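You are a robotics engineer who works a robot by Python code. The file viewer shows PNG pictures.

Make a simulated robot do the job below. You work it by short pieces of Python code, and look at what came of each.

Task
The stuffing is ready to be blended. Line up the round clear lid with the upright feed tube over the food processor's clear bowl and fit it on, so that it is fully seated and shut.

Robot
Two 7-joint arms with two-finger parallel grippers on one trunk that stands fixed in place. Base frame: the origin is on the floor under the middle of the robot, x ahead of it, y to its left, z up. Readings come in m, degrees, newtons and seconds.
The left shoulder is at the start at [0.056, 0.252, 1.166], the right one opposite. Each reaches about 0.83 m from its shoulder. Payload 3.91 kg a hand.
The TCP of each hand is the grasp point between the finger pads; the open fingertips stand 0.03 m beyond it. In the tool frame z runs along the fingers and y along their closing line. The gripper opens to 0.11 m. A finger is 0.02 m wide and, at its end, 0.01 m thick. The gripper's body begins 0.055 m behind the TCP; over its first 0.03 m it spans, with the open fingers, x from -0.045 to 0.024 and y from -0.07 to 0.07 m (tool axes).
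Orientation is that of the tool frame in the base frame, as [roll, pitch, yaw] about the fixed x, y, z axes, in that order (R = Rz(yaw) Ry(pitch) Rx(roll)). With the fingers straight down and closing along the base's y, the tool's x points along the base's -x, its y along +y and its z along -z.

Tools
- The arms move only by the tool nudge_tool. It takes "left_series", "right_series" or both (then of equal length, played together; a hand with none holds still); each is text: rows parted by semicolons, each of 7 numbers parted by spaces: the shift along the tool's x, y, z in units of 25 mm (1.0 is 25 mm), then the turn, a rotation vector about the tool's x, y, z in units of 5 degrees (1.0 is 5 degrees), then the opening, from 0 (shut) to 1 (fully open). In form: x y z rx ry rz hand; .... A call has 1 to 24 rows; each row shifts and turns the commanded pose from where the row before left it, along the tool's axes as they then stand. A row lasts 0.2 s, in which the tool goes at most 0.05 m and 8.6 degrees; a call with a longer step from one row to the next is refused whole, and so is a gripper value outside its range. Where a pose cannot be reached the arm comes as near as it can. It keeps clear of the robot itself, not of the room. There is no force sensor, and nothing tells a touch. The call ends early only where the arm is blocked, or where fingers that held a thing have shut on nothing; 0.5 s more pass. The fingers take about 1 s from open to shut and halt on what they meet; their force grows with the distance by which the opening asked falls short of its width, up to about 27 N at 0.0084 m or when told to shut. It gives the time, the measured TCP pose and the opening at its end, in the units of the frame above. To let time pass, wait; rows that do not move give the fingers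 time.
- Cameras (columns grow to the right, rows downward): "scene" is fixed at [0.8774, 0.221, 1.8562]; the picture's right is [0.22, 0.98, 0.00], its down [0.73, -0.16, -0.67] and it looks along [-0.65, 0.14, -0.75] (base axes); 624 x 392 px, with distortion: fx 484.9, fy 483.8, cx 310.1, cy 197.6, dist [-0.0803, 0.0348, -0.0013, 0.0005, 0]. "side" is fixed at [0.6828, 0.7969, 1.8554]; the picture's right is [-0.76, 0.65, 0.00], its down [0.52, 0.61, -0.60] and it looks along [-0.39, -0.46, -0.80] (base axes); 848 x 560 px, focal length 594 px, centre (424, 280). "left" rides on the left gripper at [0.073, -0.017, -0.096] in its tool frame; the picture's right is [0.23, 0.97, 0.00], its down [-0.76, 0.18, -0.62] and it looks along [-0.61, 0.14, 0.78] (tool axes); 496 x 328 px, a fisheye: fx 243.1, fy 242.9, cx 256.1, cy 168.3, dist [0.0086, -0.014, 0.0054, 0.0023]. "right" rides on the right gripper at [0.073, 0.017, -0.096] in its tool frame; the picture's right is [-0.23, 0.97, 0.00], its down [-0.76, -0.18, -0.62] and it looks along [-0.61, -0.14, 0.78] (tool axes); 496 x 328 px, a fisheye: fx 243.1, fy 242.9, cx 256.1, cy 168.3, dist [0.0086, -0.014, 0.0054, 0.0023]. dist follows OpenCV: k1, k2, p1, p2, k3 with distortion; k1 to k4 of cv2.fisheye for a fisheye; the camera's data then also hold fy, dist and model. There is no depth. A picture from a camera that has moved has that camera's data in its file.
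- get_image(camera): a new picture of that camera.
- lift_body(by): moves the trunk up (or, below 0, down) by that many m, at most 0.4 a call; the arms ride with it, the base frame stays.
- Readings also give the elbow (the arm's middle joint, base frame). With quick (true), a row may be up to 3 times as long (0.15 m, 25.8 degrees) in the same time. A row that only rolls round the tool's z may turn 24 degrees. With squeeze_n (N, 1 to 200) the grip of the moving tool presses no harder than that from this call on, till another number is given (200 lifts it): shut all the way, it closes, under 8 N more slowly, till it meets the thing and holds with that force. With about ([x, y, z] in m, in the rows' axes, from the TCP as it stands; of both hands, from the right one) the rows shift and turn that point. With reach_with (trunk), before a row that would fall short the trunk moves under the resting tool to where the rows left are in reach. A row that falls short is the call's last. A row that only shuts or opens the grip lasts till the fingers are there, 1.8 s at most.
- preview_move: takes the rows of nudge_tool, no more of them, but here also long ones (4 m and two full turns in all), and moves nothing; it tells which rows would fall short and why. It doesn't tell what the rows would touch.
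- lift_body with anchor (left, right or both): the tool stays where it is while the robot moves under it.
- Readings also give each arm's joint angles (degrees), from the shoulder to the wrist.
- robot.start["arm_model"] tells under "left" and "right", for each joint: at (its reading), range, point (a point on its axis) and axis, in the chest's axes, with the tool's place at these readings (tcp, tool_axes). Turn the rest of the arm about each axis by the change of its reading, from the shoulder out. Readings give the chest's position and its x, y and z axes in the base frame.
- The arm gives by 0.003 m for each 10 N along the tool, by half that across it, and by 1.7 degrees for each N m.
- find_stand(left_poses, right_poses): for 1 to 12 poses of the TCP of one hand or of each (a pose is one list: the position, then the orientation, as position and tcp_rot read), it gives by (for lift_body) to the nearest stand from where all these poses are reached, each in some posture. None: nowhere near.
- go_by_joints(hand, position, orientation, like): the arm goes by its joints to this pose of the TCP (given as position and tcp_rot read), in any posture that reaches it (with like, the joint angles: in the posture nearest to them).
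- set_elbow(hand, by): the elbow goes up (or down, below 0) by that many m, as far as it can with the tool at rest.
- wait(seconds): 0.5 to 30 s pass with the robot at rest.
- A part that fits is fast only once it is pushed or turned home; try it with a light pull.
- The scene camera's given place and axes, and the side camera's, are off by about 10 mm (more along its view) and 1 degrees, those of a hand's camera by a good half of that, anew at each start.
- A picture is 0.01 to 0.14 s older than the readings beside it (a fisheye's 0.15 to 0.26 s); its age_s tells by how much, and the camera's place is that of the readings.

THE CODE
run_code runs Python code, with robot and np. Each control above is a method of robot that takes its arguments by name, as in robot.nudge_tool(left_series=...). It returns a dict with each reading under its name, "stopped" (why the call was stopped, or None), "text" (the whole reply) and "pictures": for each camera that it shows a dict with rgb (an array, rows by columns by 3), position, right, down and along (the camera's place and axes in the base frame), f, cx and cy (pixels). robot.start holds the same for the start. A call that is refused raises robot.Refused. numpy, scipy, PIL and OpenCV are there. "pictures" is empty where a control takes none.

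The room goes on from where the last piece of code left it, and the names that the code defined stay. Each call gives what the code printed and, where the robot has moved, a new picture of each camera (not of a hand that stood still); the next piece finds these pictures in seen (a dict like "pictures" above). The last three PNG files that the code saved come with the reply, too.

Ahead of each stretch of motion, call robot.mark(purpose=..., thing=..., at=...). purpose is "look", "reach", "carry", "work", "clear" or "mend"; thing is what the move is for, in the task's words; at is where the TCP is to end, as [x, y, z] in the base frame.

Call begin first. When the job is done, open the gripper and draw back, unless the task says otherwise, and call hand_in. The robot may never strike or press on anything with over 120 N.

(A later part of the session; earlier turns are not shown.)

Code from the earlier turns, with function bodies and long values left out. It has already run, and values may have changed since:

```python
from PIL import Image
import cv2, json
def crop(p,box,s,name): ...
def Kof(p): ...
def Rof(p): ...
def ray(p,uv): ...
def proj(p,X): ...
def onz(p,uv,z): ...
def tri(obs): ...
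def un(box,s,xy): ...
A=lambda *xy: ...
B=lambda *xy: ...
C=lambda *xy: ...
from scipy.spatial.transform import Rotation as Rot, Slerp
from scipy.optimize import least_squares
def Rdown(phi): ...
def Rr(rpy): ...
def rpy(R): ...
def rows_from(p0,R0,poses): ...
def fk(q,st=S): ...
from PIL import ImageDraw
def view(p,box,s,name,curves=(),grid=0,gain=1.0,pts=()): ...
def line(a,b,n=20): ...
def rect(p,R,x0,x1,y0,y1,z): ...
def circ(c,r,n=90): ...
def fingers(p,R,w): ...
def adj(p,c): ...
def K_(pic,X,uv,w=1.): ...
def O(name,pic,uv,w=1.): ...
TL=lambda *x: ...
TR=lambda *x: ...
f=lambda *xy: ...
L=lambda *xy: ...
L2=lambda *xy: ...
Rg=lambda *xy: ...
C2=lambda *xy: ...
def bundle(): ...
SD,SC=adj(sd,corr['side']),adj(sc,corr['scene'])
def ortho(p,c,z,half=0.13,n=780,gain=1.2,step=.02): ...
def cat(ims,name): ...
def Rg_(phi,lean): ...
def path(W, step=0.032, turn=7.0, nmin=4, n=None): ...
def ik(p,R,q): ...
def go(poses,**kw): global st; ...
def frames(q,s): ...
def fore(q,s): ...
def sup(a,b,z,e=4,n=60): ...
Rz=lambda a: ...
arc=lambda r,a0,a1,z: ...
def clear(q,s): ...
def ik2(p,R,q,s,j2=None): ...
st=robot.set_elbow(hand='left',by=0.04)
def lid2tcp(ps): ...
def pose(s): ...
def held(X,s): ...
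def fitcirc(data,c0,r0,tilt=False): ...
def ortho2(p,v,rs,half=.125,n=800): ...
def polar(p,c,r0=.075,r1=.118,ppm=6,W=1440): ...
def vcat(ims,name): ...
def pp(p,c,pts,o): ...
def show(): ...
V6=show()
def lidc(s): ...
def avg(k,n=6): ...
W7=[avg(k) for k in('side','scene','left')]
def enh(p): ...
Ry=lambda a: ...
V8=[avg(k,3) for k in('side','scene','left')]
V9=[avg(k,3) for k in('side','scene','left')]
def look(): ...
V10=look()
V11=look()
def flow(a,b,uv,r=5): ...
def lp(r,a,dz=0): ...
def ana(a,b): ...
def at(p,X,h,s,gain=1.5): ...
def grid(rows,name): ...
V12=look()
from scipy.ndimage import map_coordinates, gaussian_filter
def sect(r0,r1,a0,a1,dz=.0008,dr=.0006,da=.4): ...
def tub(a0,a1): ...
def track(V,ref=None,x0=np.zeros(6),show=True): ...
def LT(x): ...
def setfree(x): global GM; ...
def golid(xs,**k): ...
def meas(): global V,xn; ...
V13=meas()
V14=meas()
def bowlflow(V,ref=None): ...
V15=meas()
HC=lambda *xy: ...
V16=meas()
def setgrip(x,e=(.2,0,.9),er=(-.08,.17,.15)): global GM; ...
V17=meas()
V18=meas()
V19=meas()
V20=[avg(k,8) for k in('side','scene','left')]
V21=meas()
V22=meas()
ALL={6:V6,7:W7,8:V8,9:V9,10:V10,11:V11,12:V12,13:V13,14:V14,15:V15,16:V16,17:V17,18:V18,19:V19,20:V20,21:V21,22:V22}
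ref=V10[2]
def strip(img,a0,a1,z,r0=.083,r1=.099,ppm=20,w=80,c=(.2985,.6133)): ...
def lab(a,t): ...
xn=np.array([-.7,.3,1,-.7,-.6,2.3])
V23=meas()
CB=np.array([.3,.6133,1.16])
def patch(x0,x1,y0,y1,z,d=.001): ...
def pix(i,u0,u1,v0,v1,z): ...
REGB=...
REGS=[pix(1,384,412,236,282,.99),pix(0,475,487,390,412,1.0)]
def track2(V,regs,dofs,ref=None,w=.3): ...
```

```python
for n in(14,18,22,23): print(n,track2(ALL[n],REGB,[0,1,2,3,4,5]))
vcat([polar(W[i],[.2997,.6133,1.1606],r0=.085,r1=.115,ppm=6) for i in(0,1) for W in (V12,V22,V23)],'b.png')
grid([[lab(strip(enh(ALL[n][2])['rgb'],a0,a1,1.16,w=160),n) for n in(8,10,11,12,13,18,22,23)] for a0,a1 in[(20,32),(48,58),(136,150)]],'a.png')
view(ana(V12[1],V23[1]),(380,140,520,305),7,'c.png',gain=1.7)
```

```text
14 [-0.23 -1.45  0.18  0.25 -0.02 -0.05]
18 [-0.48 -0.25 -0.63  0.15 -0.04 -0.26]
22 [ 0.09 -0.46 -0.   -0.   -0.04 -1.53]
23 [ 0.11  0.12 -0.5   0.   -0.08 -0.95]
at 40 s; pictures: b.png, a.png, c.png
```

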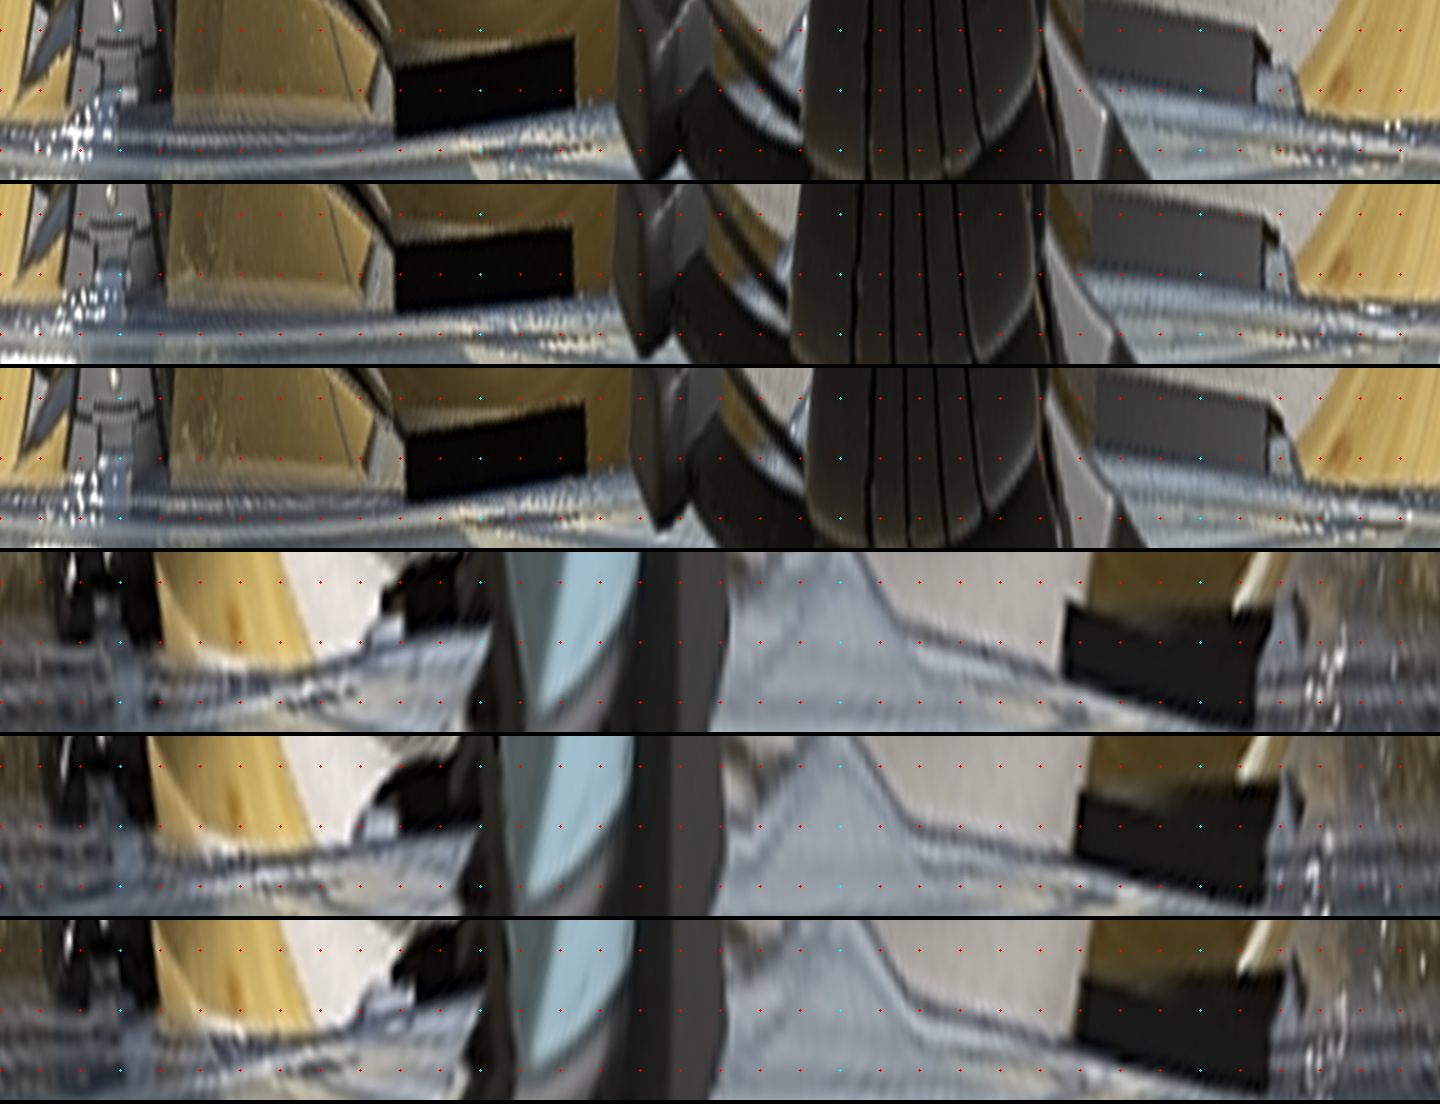

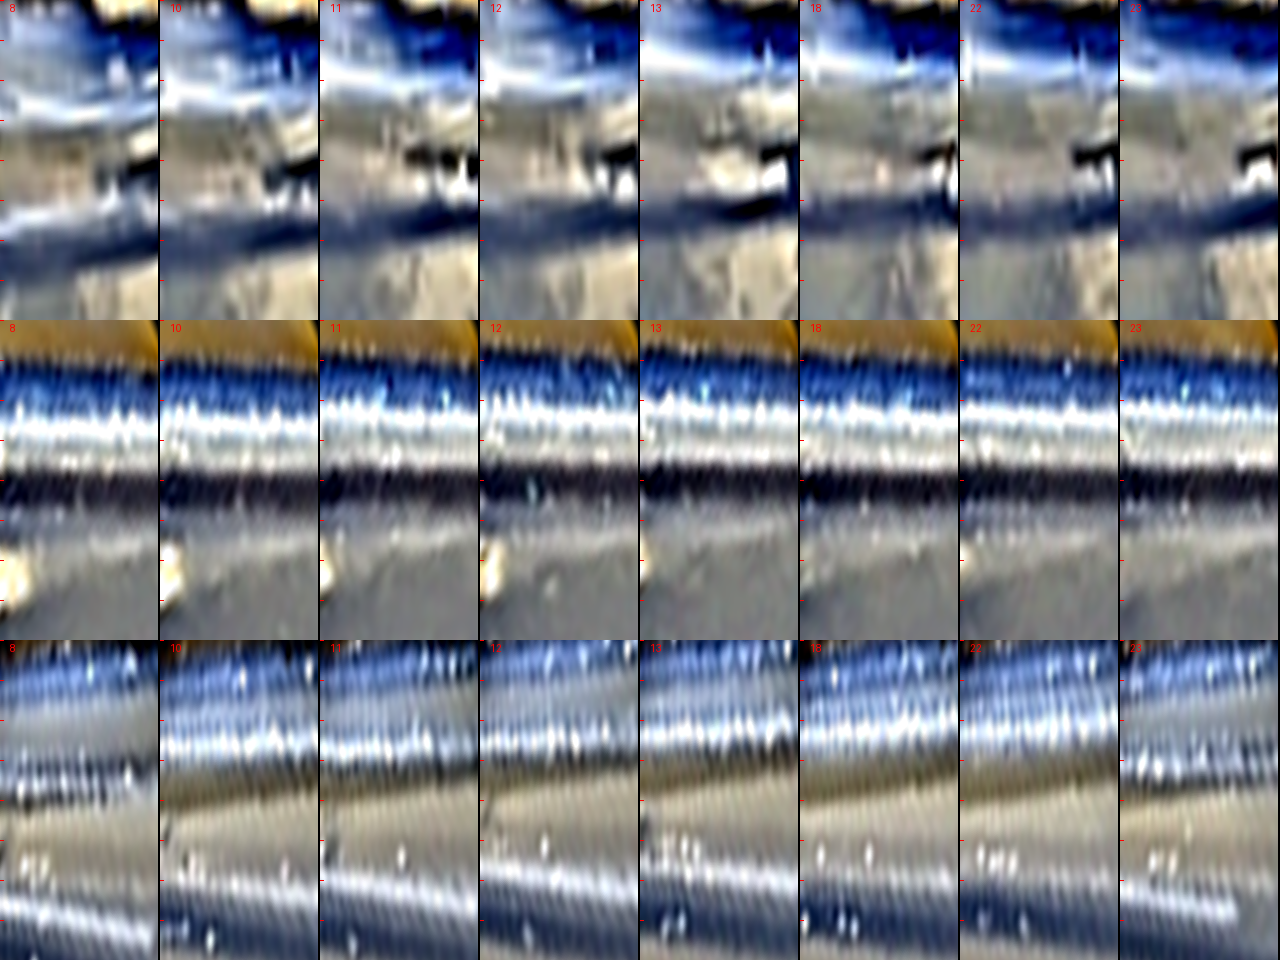

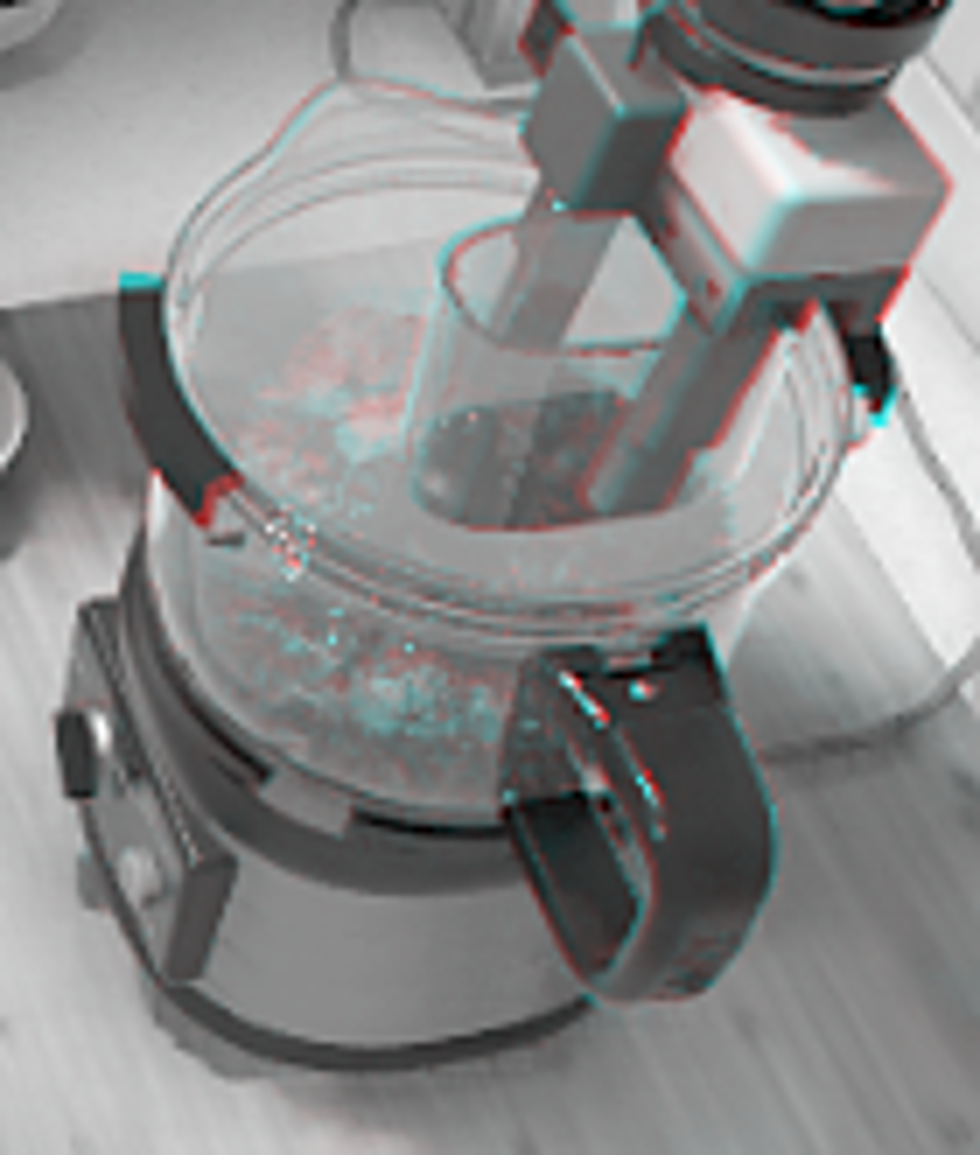

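```python
def meas2():
    W=meas();b=track2(W,REGB,[0,1,5]);print('bowl',b,'base',track2(W,REGS,[0,1]),'REL x y yaw',np.round(xn[[0,1,5]]-b,2))
    h=lambda a:xn[2]+np.radians(xn[3]*103*np.sin(np.radians(a))-xn[4]*103*np.cos(np.radians(a)))
    print('heights',{a:round(h(a),1) for a in(0,67,112,180,246,290)});return W
robot.mark(purpose='mend',thing='clear lid: centre and level it on the bowl',at=[.345,.613,1.219])
golid([[-.4,-.5,2.9,.3,-.5,2.2],[-.4,-.9,2.7,.35,-.6,1.2],[-.4,-.9,2.4,.35,-.6,-.4]]);
xn=np.array([-.7,-.5,1.3,0,-.6,-.4]);V24=meas2()
```

```text
time: 41.3
left_position: [0.3441, 0.6135, 1.2203]
left_tcp_rot: [179.7, 7.9, 89.1]
left_gripper_width: 0.0516
left_joint angles: [30.2, 128.5, -14.0, 76.7, -43.9, 95.9, 70.8]
left_elbow: [0.0637, 0.5174, 1.3686]
right_position: [0.3644, 0.0054, 1.3451]
right_tcp_rot: [180.0, 0.0, -180.0]
right_gripper_width: 0.1101
right_joint angles: [153.8, 6.3, -74.8, 74.9, -52.9, 115.2, -97.3]
right_elbow: [0.306, -0.2598, 1.3871]
left joints allow a turn about the tool's z of: [250.0, -120.0]
trunk travel left (down, up): [-0.427, 0.087]
chest position: [0.0377, -0.0003, 1.1735]
chest axes: [[0.9146, 0.0, -0.4043], [0.0, 1.0, -0.0001], [0.4043, 0.0001, 0.9146]]
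err mm [-0.3813  0.7552  1.1899] deg [-0.126   0.0067 -0.0545]
mm [-0.67 -0.46  1.17] deg [ 0.28 -0.86 -0.49] cost 0.41
bowl [ 0.28  0.13 -0.94] base [-0.2  -0.24] REL x y yaw [-0.95 -0.59  0.45]
heights {0: np.float64(2.7), 67: np.float64(2.2), 112: np.float64(1.1), 180: np.float64(-0.4), 246: np.float64(0.1), 290: np.float64(1.2)}
at 42 s; pictures: scene, left, side, a.png
```

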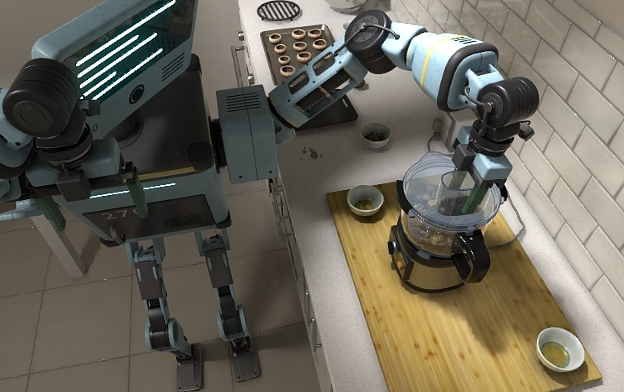

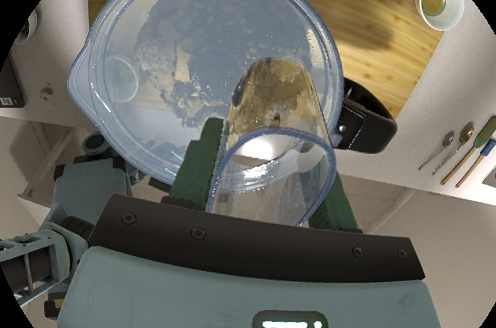

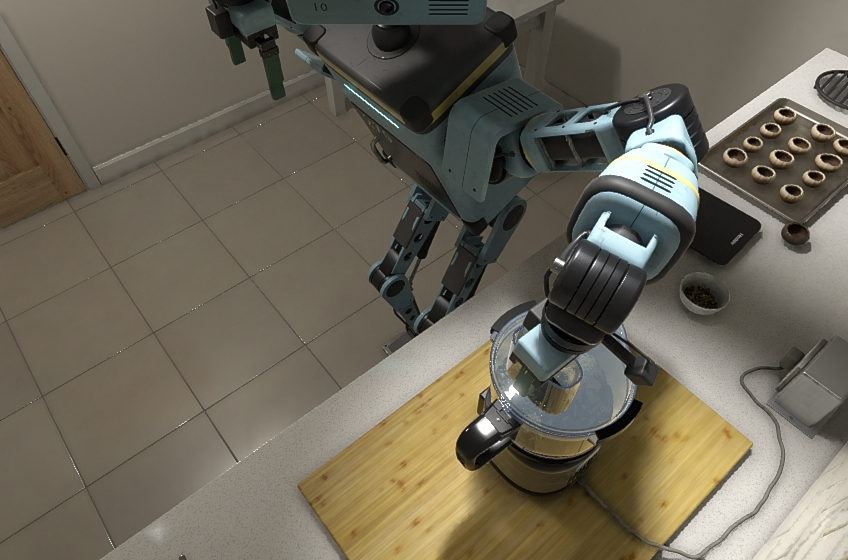

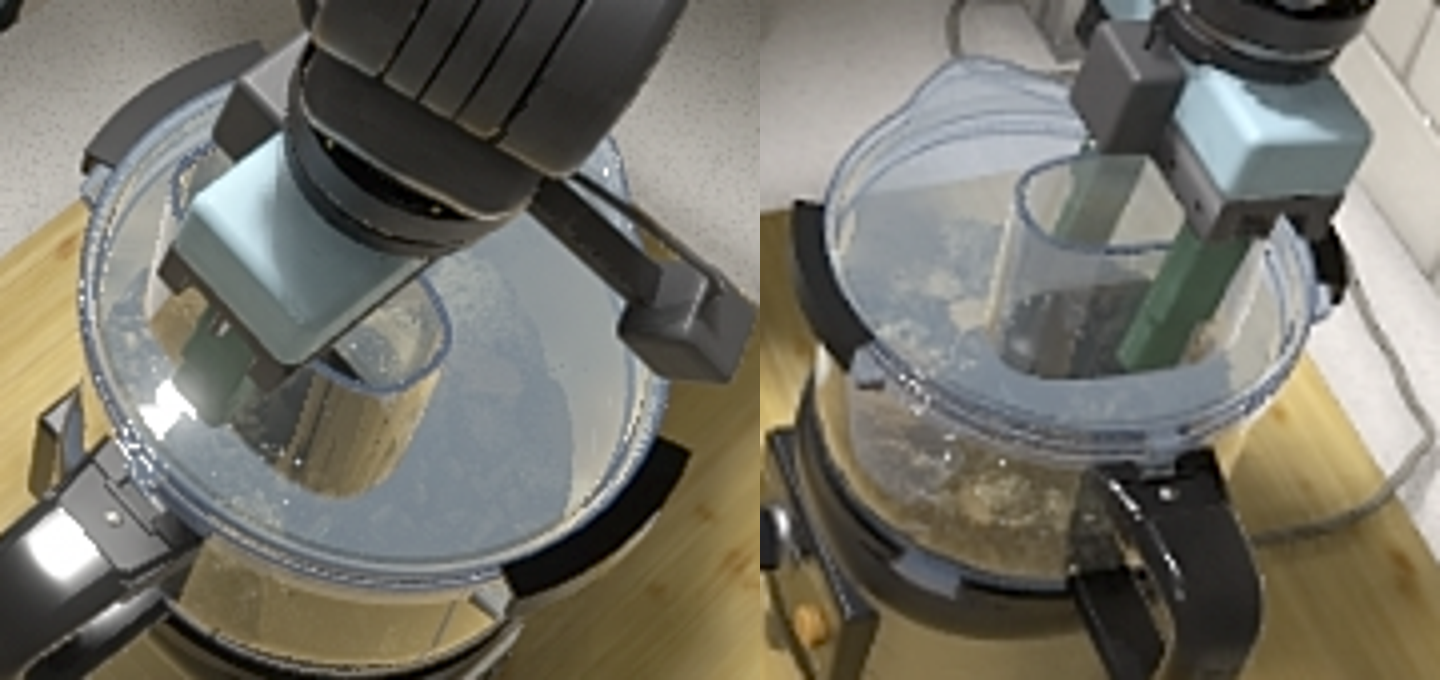

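```python
robot.mark(purpose='work',thing='clear lid: press it home on the bowl',at=[.345,.613,1.213])
golid([[-.4,-1.0,z,.3,-.45,-.4] for z in(1.3,0,-1.3)]);
xn=np.array([-.7,-.5,-1,0,-.6,-.4]);V25=meas2()
```

```text
time: 42.8
left_position: [0.3461, 0.6129, 1.217]
left_tcp_rot: [-180.0, 7.2, 89.3]
left_gripper_width: 0.0516
left_joint angles: [29.9, 128.7, -14.1, 77.3, -44.4, 95.4, 71.1]
left_elbow: [0.0654, 0.5139, 1.3711]
right_position: [0.364, 0.0038, 1.3441]
right_tcp_rot: [180.0, 0.1, -180.0]
right_gripper_width: 0.1101
right_joint angles: [153.8, 6.3, -74.8, 74.9, -52.9, 115.2, -97.3]
right_elbow: [0.306, -0.2598, 1.3871]
left joints allow a turn about the tool's z of: [250.0, -120.0]
trunk travel left (down, up): [-0.427, 0.087]
chest position: [0.0368, -0.0016, 1.1727]
chest axes: [[0.9147, 0.0002, -0.404], [0.0, 1.0, 0.0004], [0.404, -0.0004, 0.9147]]
err mm [1.4975 0.2151 1.7054] deg [0.6275 0.1444 0.1054]
mm [-0.52 -0.82 -1.2 ] deg [ 0.9  -0.26 -0.45] cost 0.54
bowl [ 0.3   0.19 -0.96] base [-0.22 -0.23] REL x y yaw [-0.82 -1.01  0.51]
heights {0: np.float64(-0.7), 67: np.float64(0.5), 112: np.float64(0.1), 180: np.float64(-1.7), 246: np.float64(-2.9), 290: np.float64(-2.6)}
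at 43 s; pictures: scene, side, a.png
```

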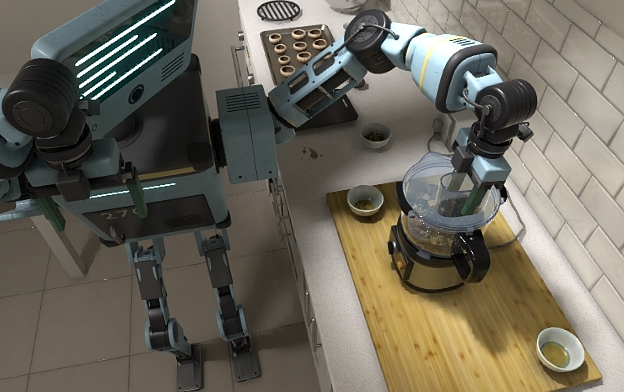

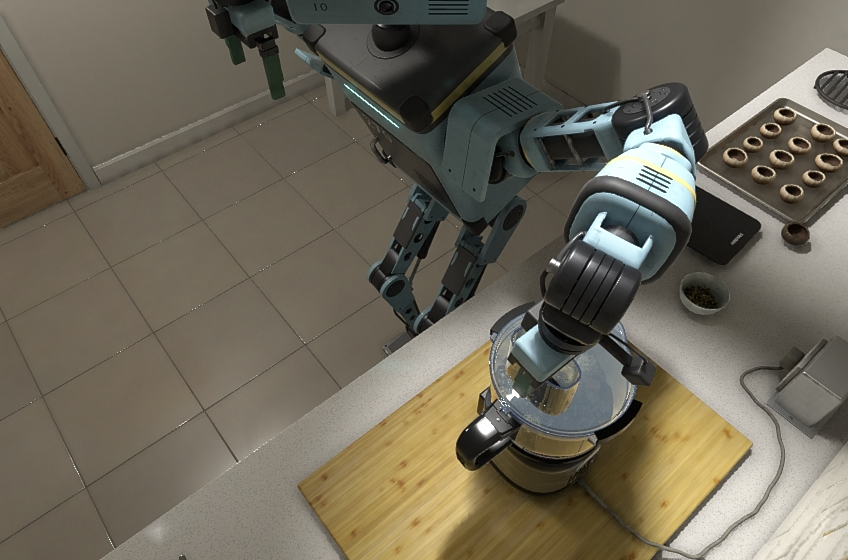

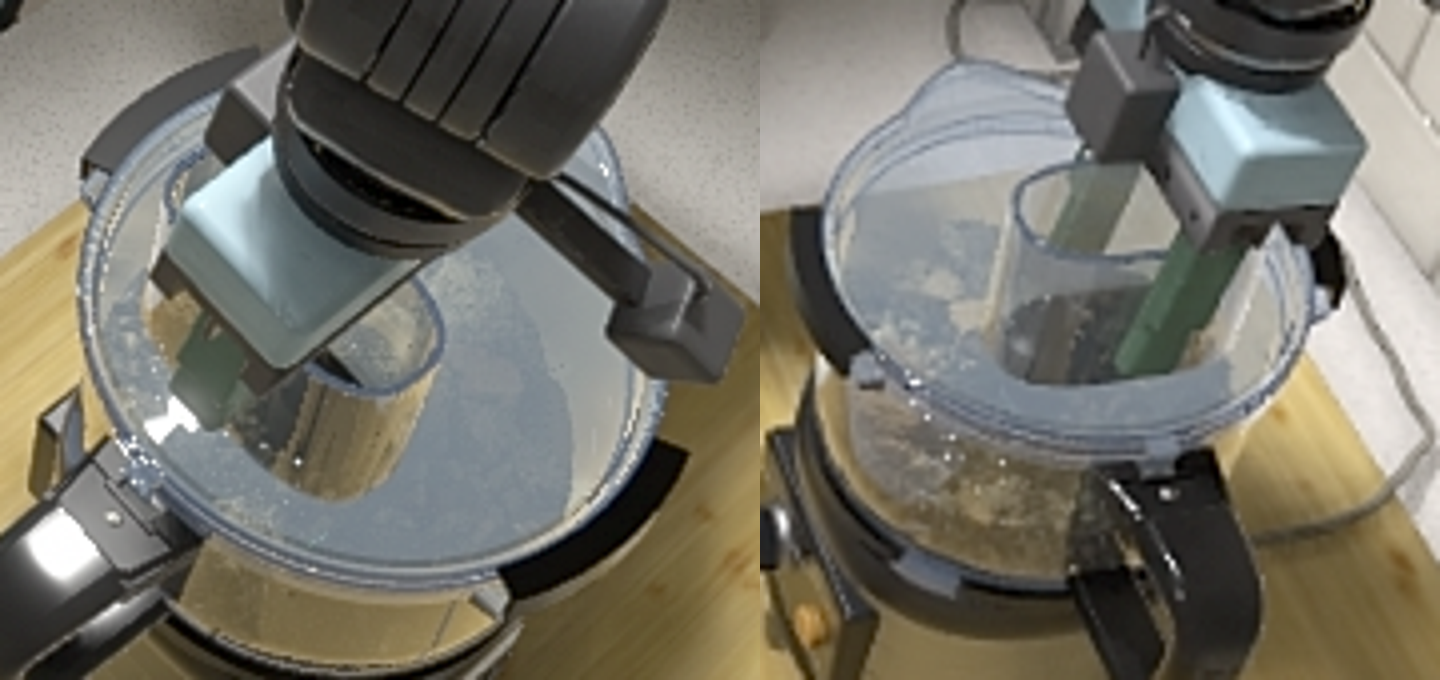

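```python
golid([[-.5,y,z,.3,-.45,-.4] for y,z in[(-.6,-1.3),(-.2,-1.4),(.2,-1.5),(.5,-1.7),(.8,-1.9)]]);
xn=np.array([-.7,0,-1.5,.4,-.4,-.4]);V26=meas2()
```

```text
time: 48.6
left_position: [0.3448, 0.613, 1.2156]
left_tcp_rot: [179.9, 7.4, 89.4]
left_gripper_width: 0.0516
left_joint angles: [29.9, 128.6, -14.2, 77.0, -44.3, 95.6, 70.9]
left_elbow: [0.062, 0.5181, 1.3701]
right_position: [0.3644, 0.0033, 1.3441]
right_tcp_rot: [180.0, 0.0, -180.0]
right_gripper_width: 0.1101
right_joint angles: [153.8, 6.3, -74.8, 74.9, -52.9, 115.2, -97.3]
right_elbow: [0.306, -0.2598, 1.3871]
left joints allow a turn about the tool's z of: [250.0, -120.0]
trunk travel left (down, up): [-0.427, 0.087]
chest position: [0.0372, -0.002, 1.1727]
chest axes: [[0.9146, 0.0003, -0.4044], [0.0, 1.0, 0.0008], [0.4044, -0.0007, 0.9146]]
err mm [ 0.2975 -1.4849  0.9054] deg [0.4262 0.0483 0.2184]
mm [-0.51 -0.32 -0.98] deg [ 0.75 -0.33 -0.4 ] cost 0.45
bowl [ 0.23  0.61 -0.95] base [-0.2 -0.2] REL x y yaw [-0.74 -0.93  0.55]
heights {0: np.float64(-0.4), 67: np.float64(0.5), 112: np.float64(0.0), 180: np.float64(-1.6), 246: np.float64(-2.4), 290: np.float64(-2.0)}
at 49 s; pictures: scene, side, a.png
```

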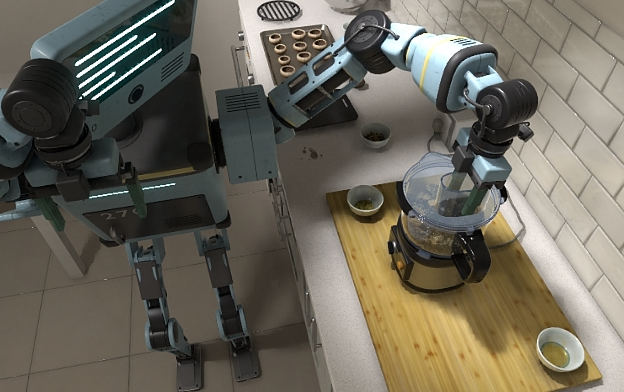

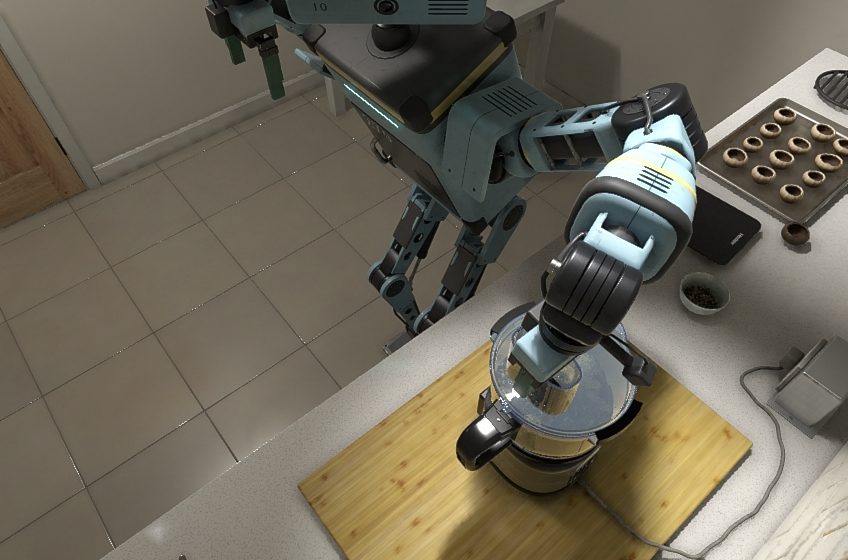

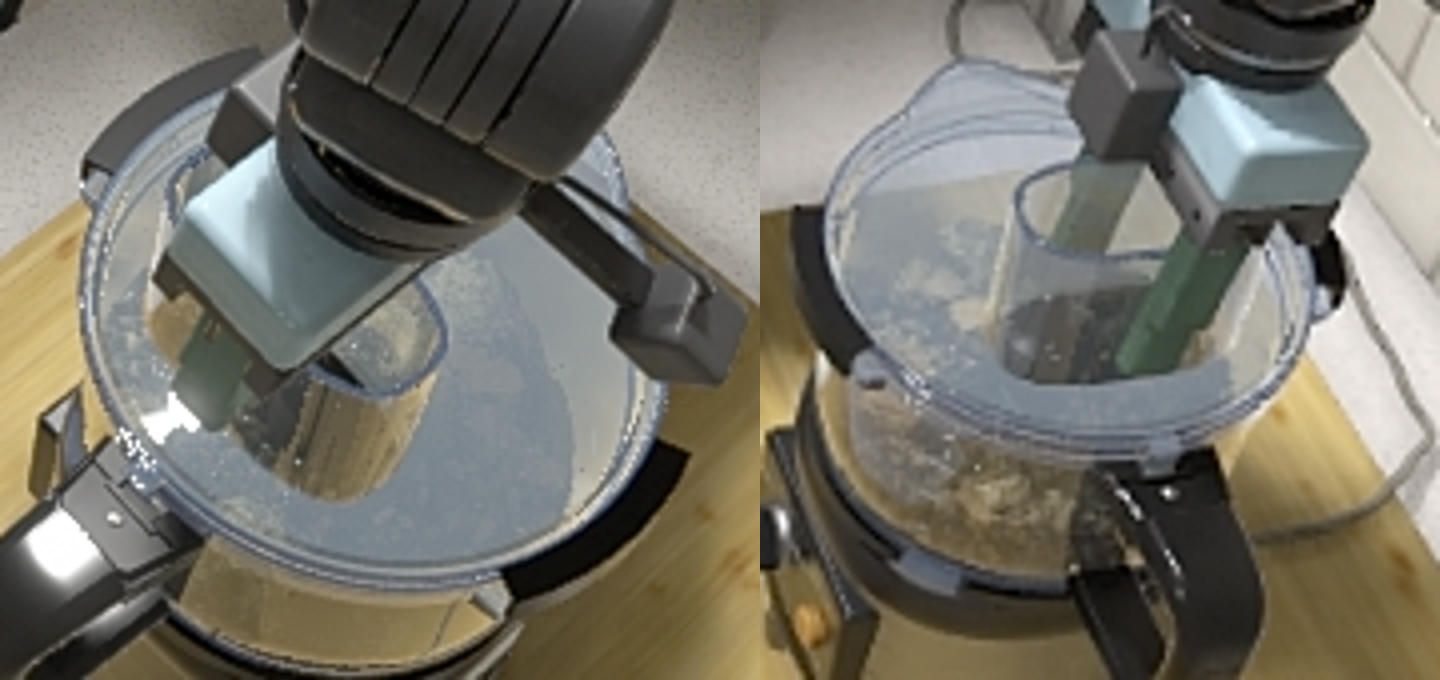

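```python
golid([[-.5,.8,-.7,.75,-.45,-.4],[-.5,.8,.5,1.15,-.45,-.4],[-.5,1.1,.5,1.2,-.45,-.4]]);
V27=meas2()
```

```text
time: 53.7
left_position: [0.3446, 0.6129, 1.2155]
left_tcp_rot: [-180.0, 7.3, 89.3]
left_gripper_width: 0.0516
left_joint angles: [30.1, 128.7, -14.3, 77.3, -44.3, 95.4, 71.1]
left_elbow: [0.0634, 0.5156, 1.3708]
right_position: [0.3653, 0.0035, 1.3438]
right_tcp_rot: [180.0, 0.0, -180.0]
right_gripper_width: 0.1101
right_joint angles: [153.8, 6.3, -74.8, 74.9, -52.9, 115.2, -97.3]
right_elbow: [0.306, -0.2598, 1.3871]
left joints allow a turn about the tool's z of: [250.0, -120.0]
trunk travel left (down, up): [-0.427, 0.087]
chest position: [0.0389, -0.0008, 1.174]
chest axes: [[0.9145, 0.0001, -0.4046], [0.0, 1.0, 0.0003], [0.4046, -0.0003, 0.9145]]
err mm [ 0.1    -1.162  -1.5927] deg [-0.3725  0.148   0.1029]
mm [-0.64 -0.38 -1.18] deg [ 0.87 -0.38 -0.34] cost 0.52
bowl [ 0.23  0.6  -0.89] base [-0.19 -0.17] REL x y yaw [-0.87 -0.98  0.55]
heights {0: np.float64(-0.5), 67: np.float64(0.5), 112: np.float64(0.0), 180: np.float64(-1.9), 246: np.float64(-2.9), 290: np.float64(-2.4)}
at 54 s; pictures: scene, side, a.png
```

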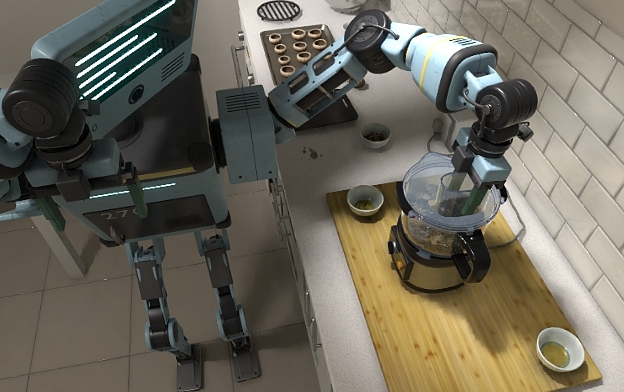

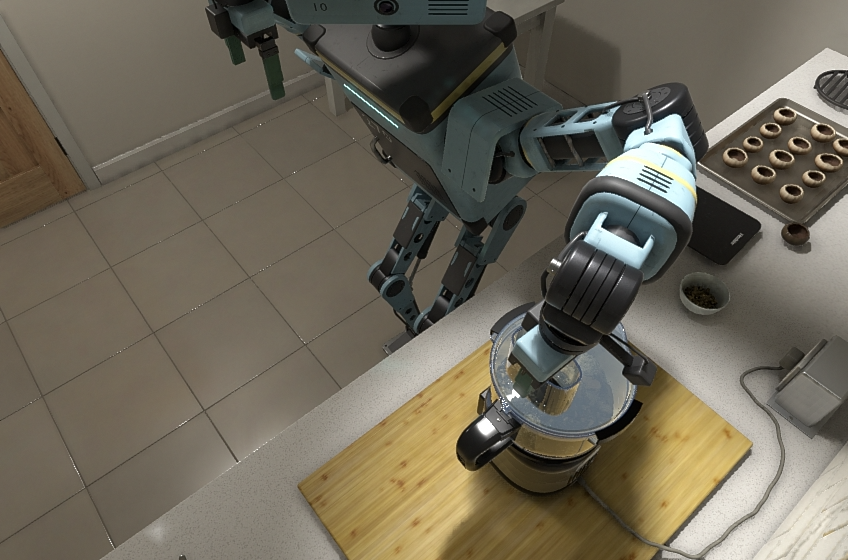

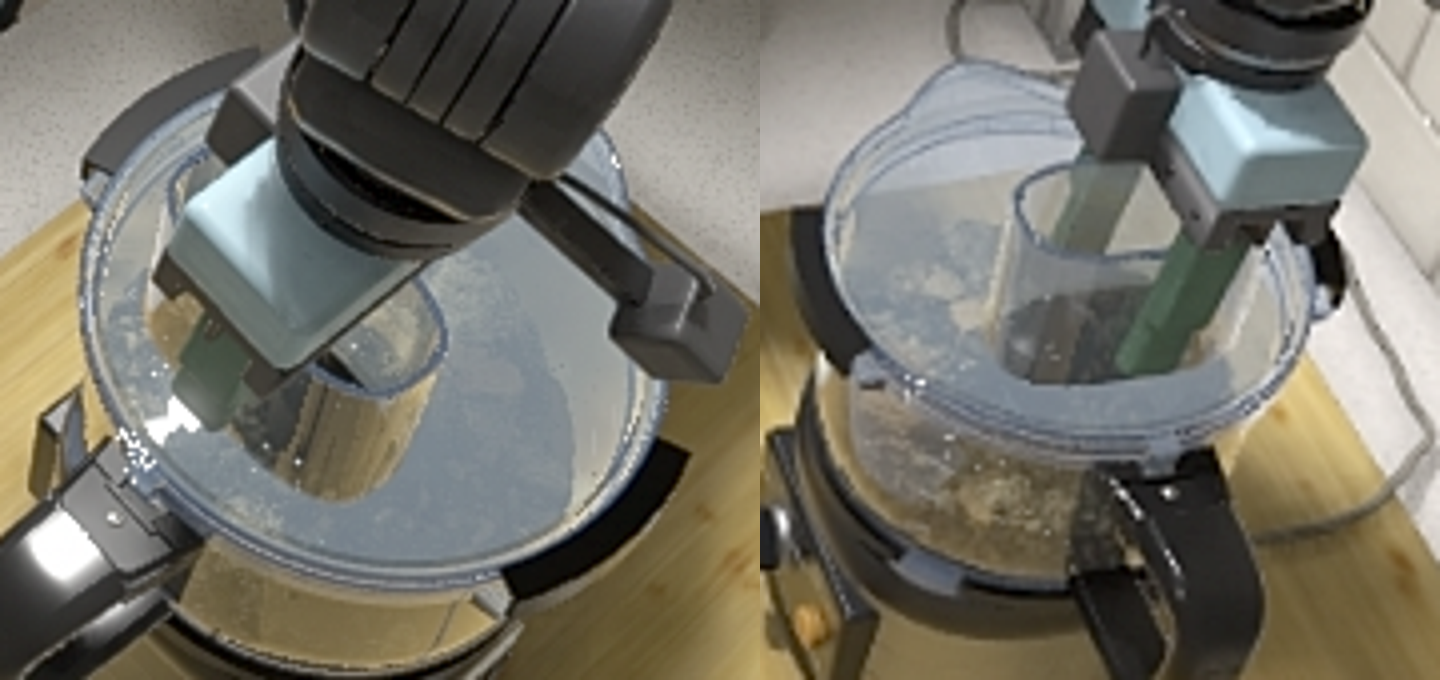

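```python
golid([[-.5,1.1,-.5,1.5,-.5,0],[-.5,1.1,-1.6,1.9,-.55,.3],[-.5,1.2,-2.6,2.3,-.6,.5],[-.5,1.4,-3.2,2.5,-.65,.5]]);
xn=np.array([-.6,0,-2.5,1.5,-.5,.3]);V28=meas2()
```

```text
time: 59.2
left_position: [0.345, 0.6123, 1.2162]
left_tcp_rot: [179.9, 6.5, 89.9]
left_gripper_width: 0.0517
left_joint angles: [30.3, 128.9, -14.6, 77.8, -44.7, 94.8, 71.8]
left_elbow: [0.0603, 0.5186, 1.3668]
right_position: [0.3651, 0.0032, 1.3438]
right_tcp_rot: [180.0, 0.0, -180.0]
right_gripper_width: 0.1101
right_joint angles: [153.8, 6.3, -74.8, 74.9, -52.9, 115.2, -97.3]
right_elbow: [0.306, -0.2598, 1.3871]
left joints allow a turn about the tool's z of: [250.0, -110.0]
trunk travel left (down, up): [-0.427, 0.087]
chest position: [0.0386, -0.0011, 1.1741]
chest axes: [[0.9146, 0.0003, -0.4043], [0.0, 1.0, 0.0006], [0.4043, -0.0006, 0.9146]]
err mm [ 0.66   -1.7093  2.6613] deg [-0.8715  0.2497 -0.186 ]
mm [-0.75 -0.32 -1.94] deg [ 1.3  -0.16  0.11] cost 0.78
bowl [ 0.26  0.67 -0.81] base [-0.2  -0.13] REL x y yaw [-1.01 -0.99  0.92]
heights {0: np.float64(-1.6), 67: np.float64(0.3), 112: np.float64(0.1), 180: np.float64(-2.2), 246: np.float64(-4.2), 290: np.float64(-4.0)}
at 60 s; pictures: scene, side, a.png
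```

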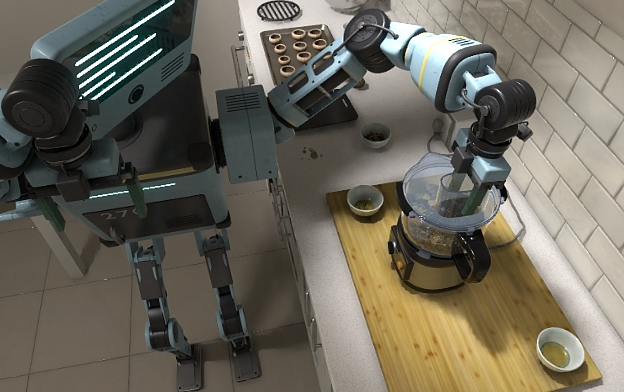

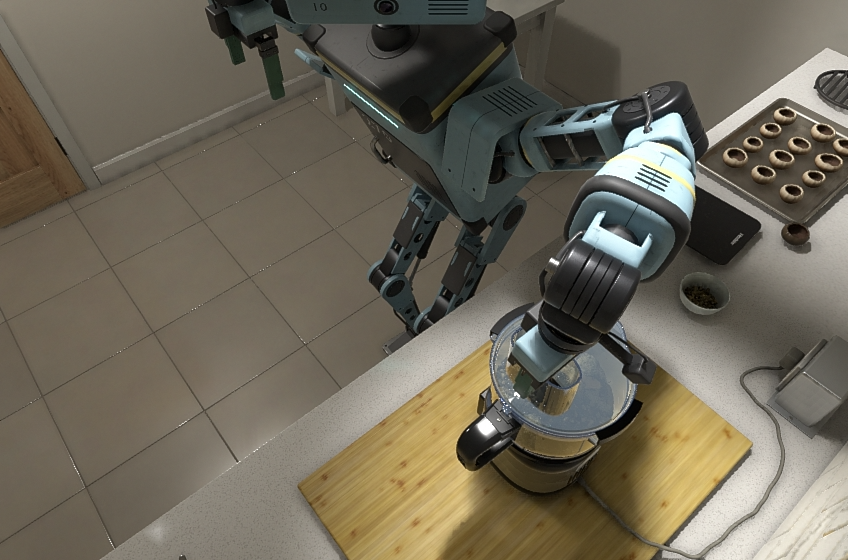

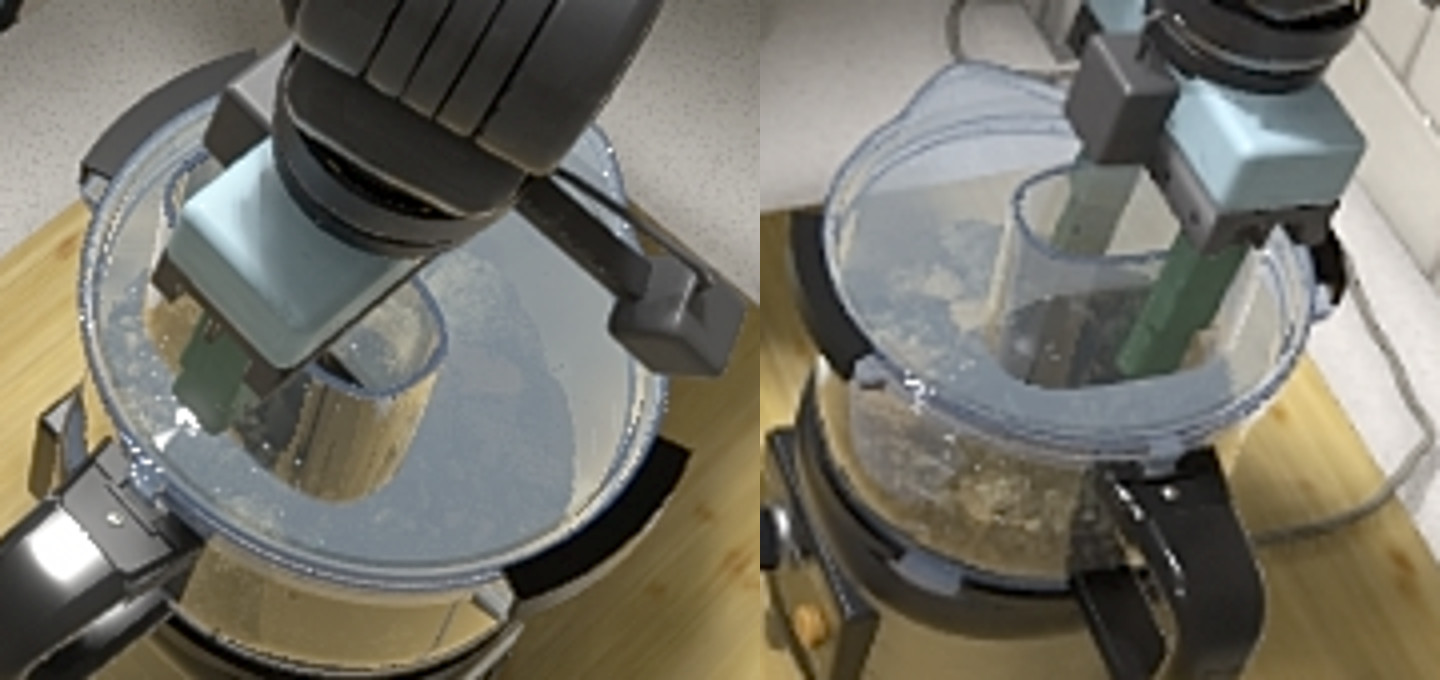

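```python
robot.mark(purpose='work',thing='clear lid: press it home with the fingertips',at=[.321,.626,1.195])
pa,Ra=pose(st);pa=pa-[.0002,0,.0008]
Rp=Rg_(449.7,5);PP=np.array([.321,.626,1.2])
def interp(p0_,R0_,p1,R1,ts,g):
    s=Slerp([0,1],Rot.from_matrix([R0_,R1]));return [(np.array(p0_)*(1-t)+np.array(p1)*t,s(t).as_matrix(),g) for t in ts]
go([(pa,Ra,0),(pa,Ra,1)]+interp(pa,Ra,[.321,.626,1.207],Rp,[.15,.45,.8,1],1));
V29=[avg(k,2) for k in('side','scene','left')]
grid([[view(V29[0],(470,290,660,460),4,None,gain=1.3),view(V29[1],(390,140,526,276),5,None,gain=1.3)]],'a.png');view(V29[2],(50,0,400,230),4,'c.png')
```

```text
time: 62.0
left_position: [0.3204, 0.6254, 1.207]
left_tcp_rot: [179.8, 5.1, 89.7]
left_gripper_width: 0.1095
left_joint angles: [36.5, 128.6, -20.1, 81.1, -47.5, 93.7, 70.5]
left_elbow: [0.0405, 0.5223, 1.3661]
right_position: [0.3653, 0.0052, 1.3437]
right_tcp_rot: [180.0, 0.1, -180.0]
right_gripper_width: 0.1101
right_joint angles: [153.8, 6.3, -74.8, 74.9, -52.9, 115.2, -97.3]
right_elbow: [0.306, -0.2598, 1.3871]
left joints allow a turn about the tool's z of: [250.0, -120.0]
trunk travel left (down, up): [-0.427, 0.087]
chest position: [0.0362, -0.0004, 1.1742]
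chest axes: [[0.9147, 0.0, -0.4041], [0.0, 1.0, 0.0], [0.4041, 0.0, 0.9147]]
err mm [-0.6 -0.6  0. ] deg [-0.101  -0.1987  0.0176]
at 62 s; pictures: scene, left, side, a.png, c.png
```

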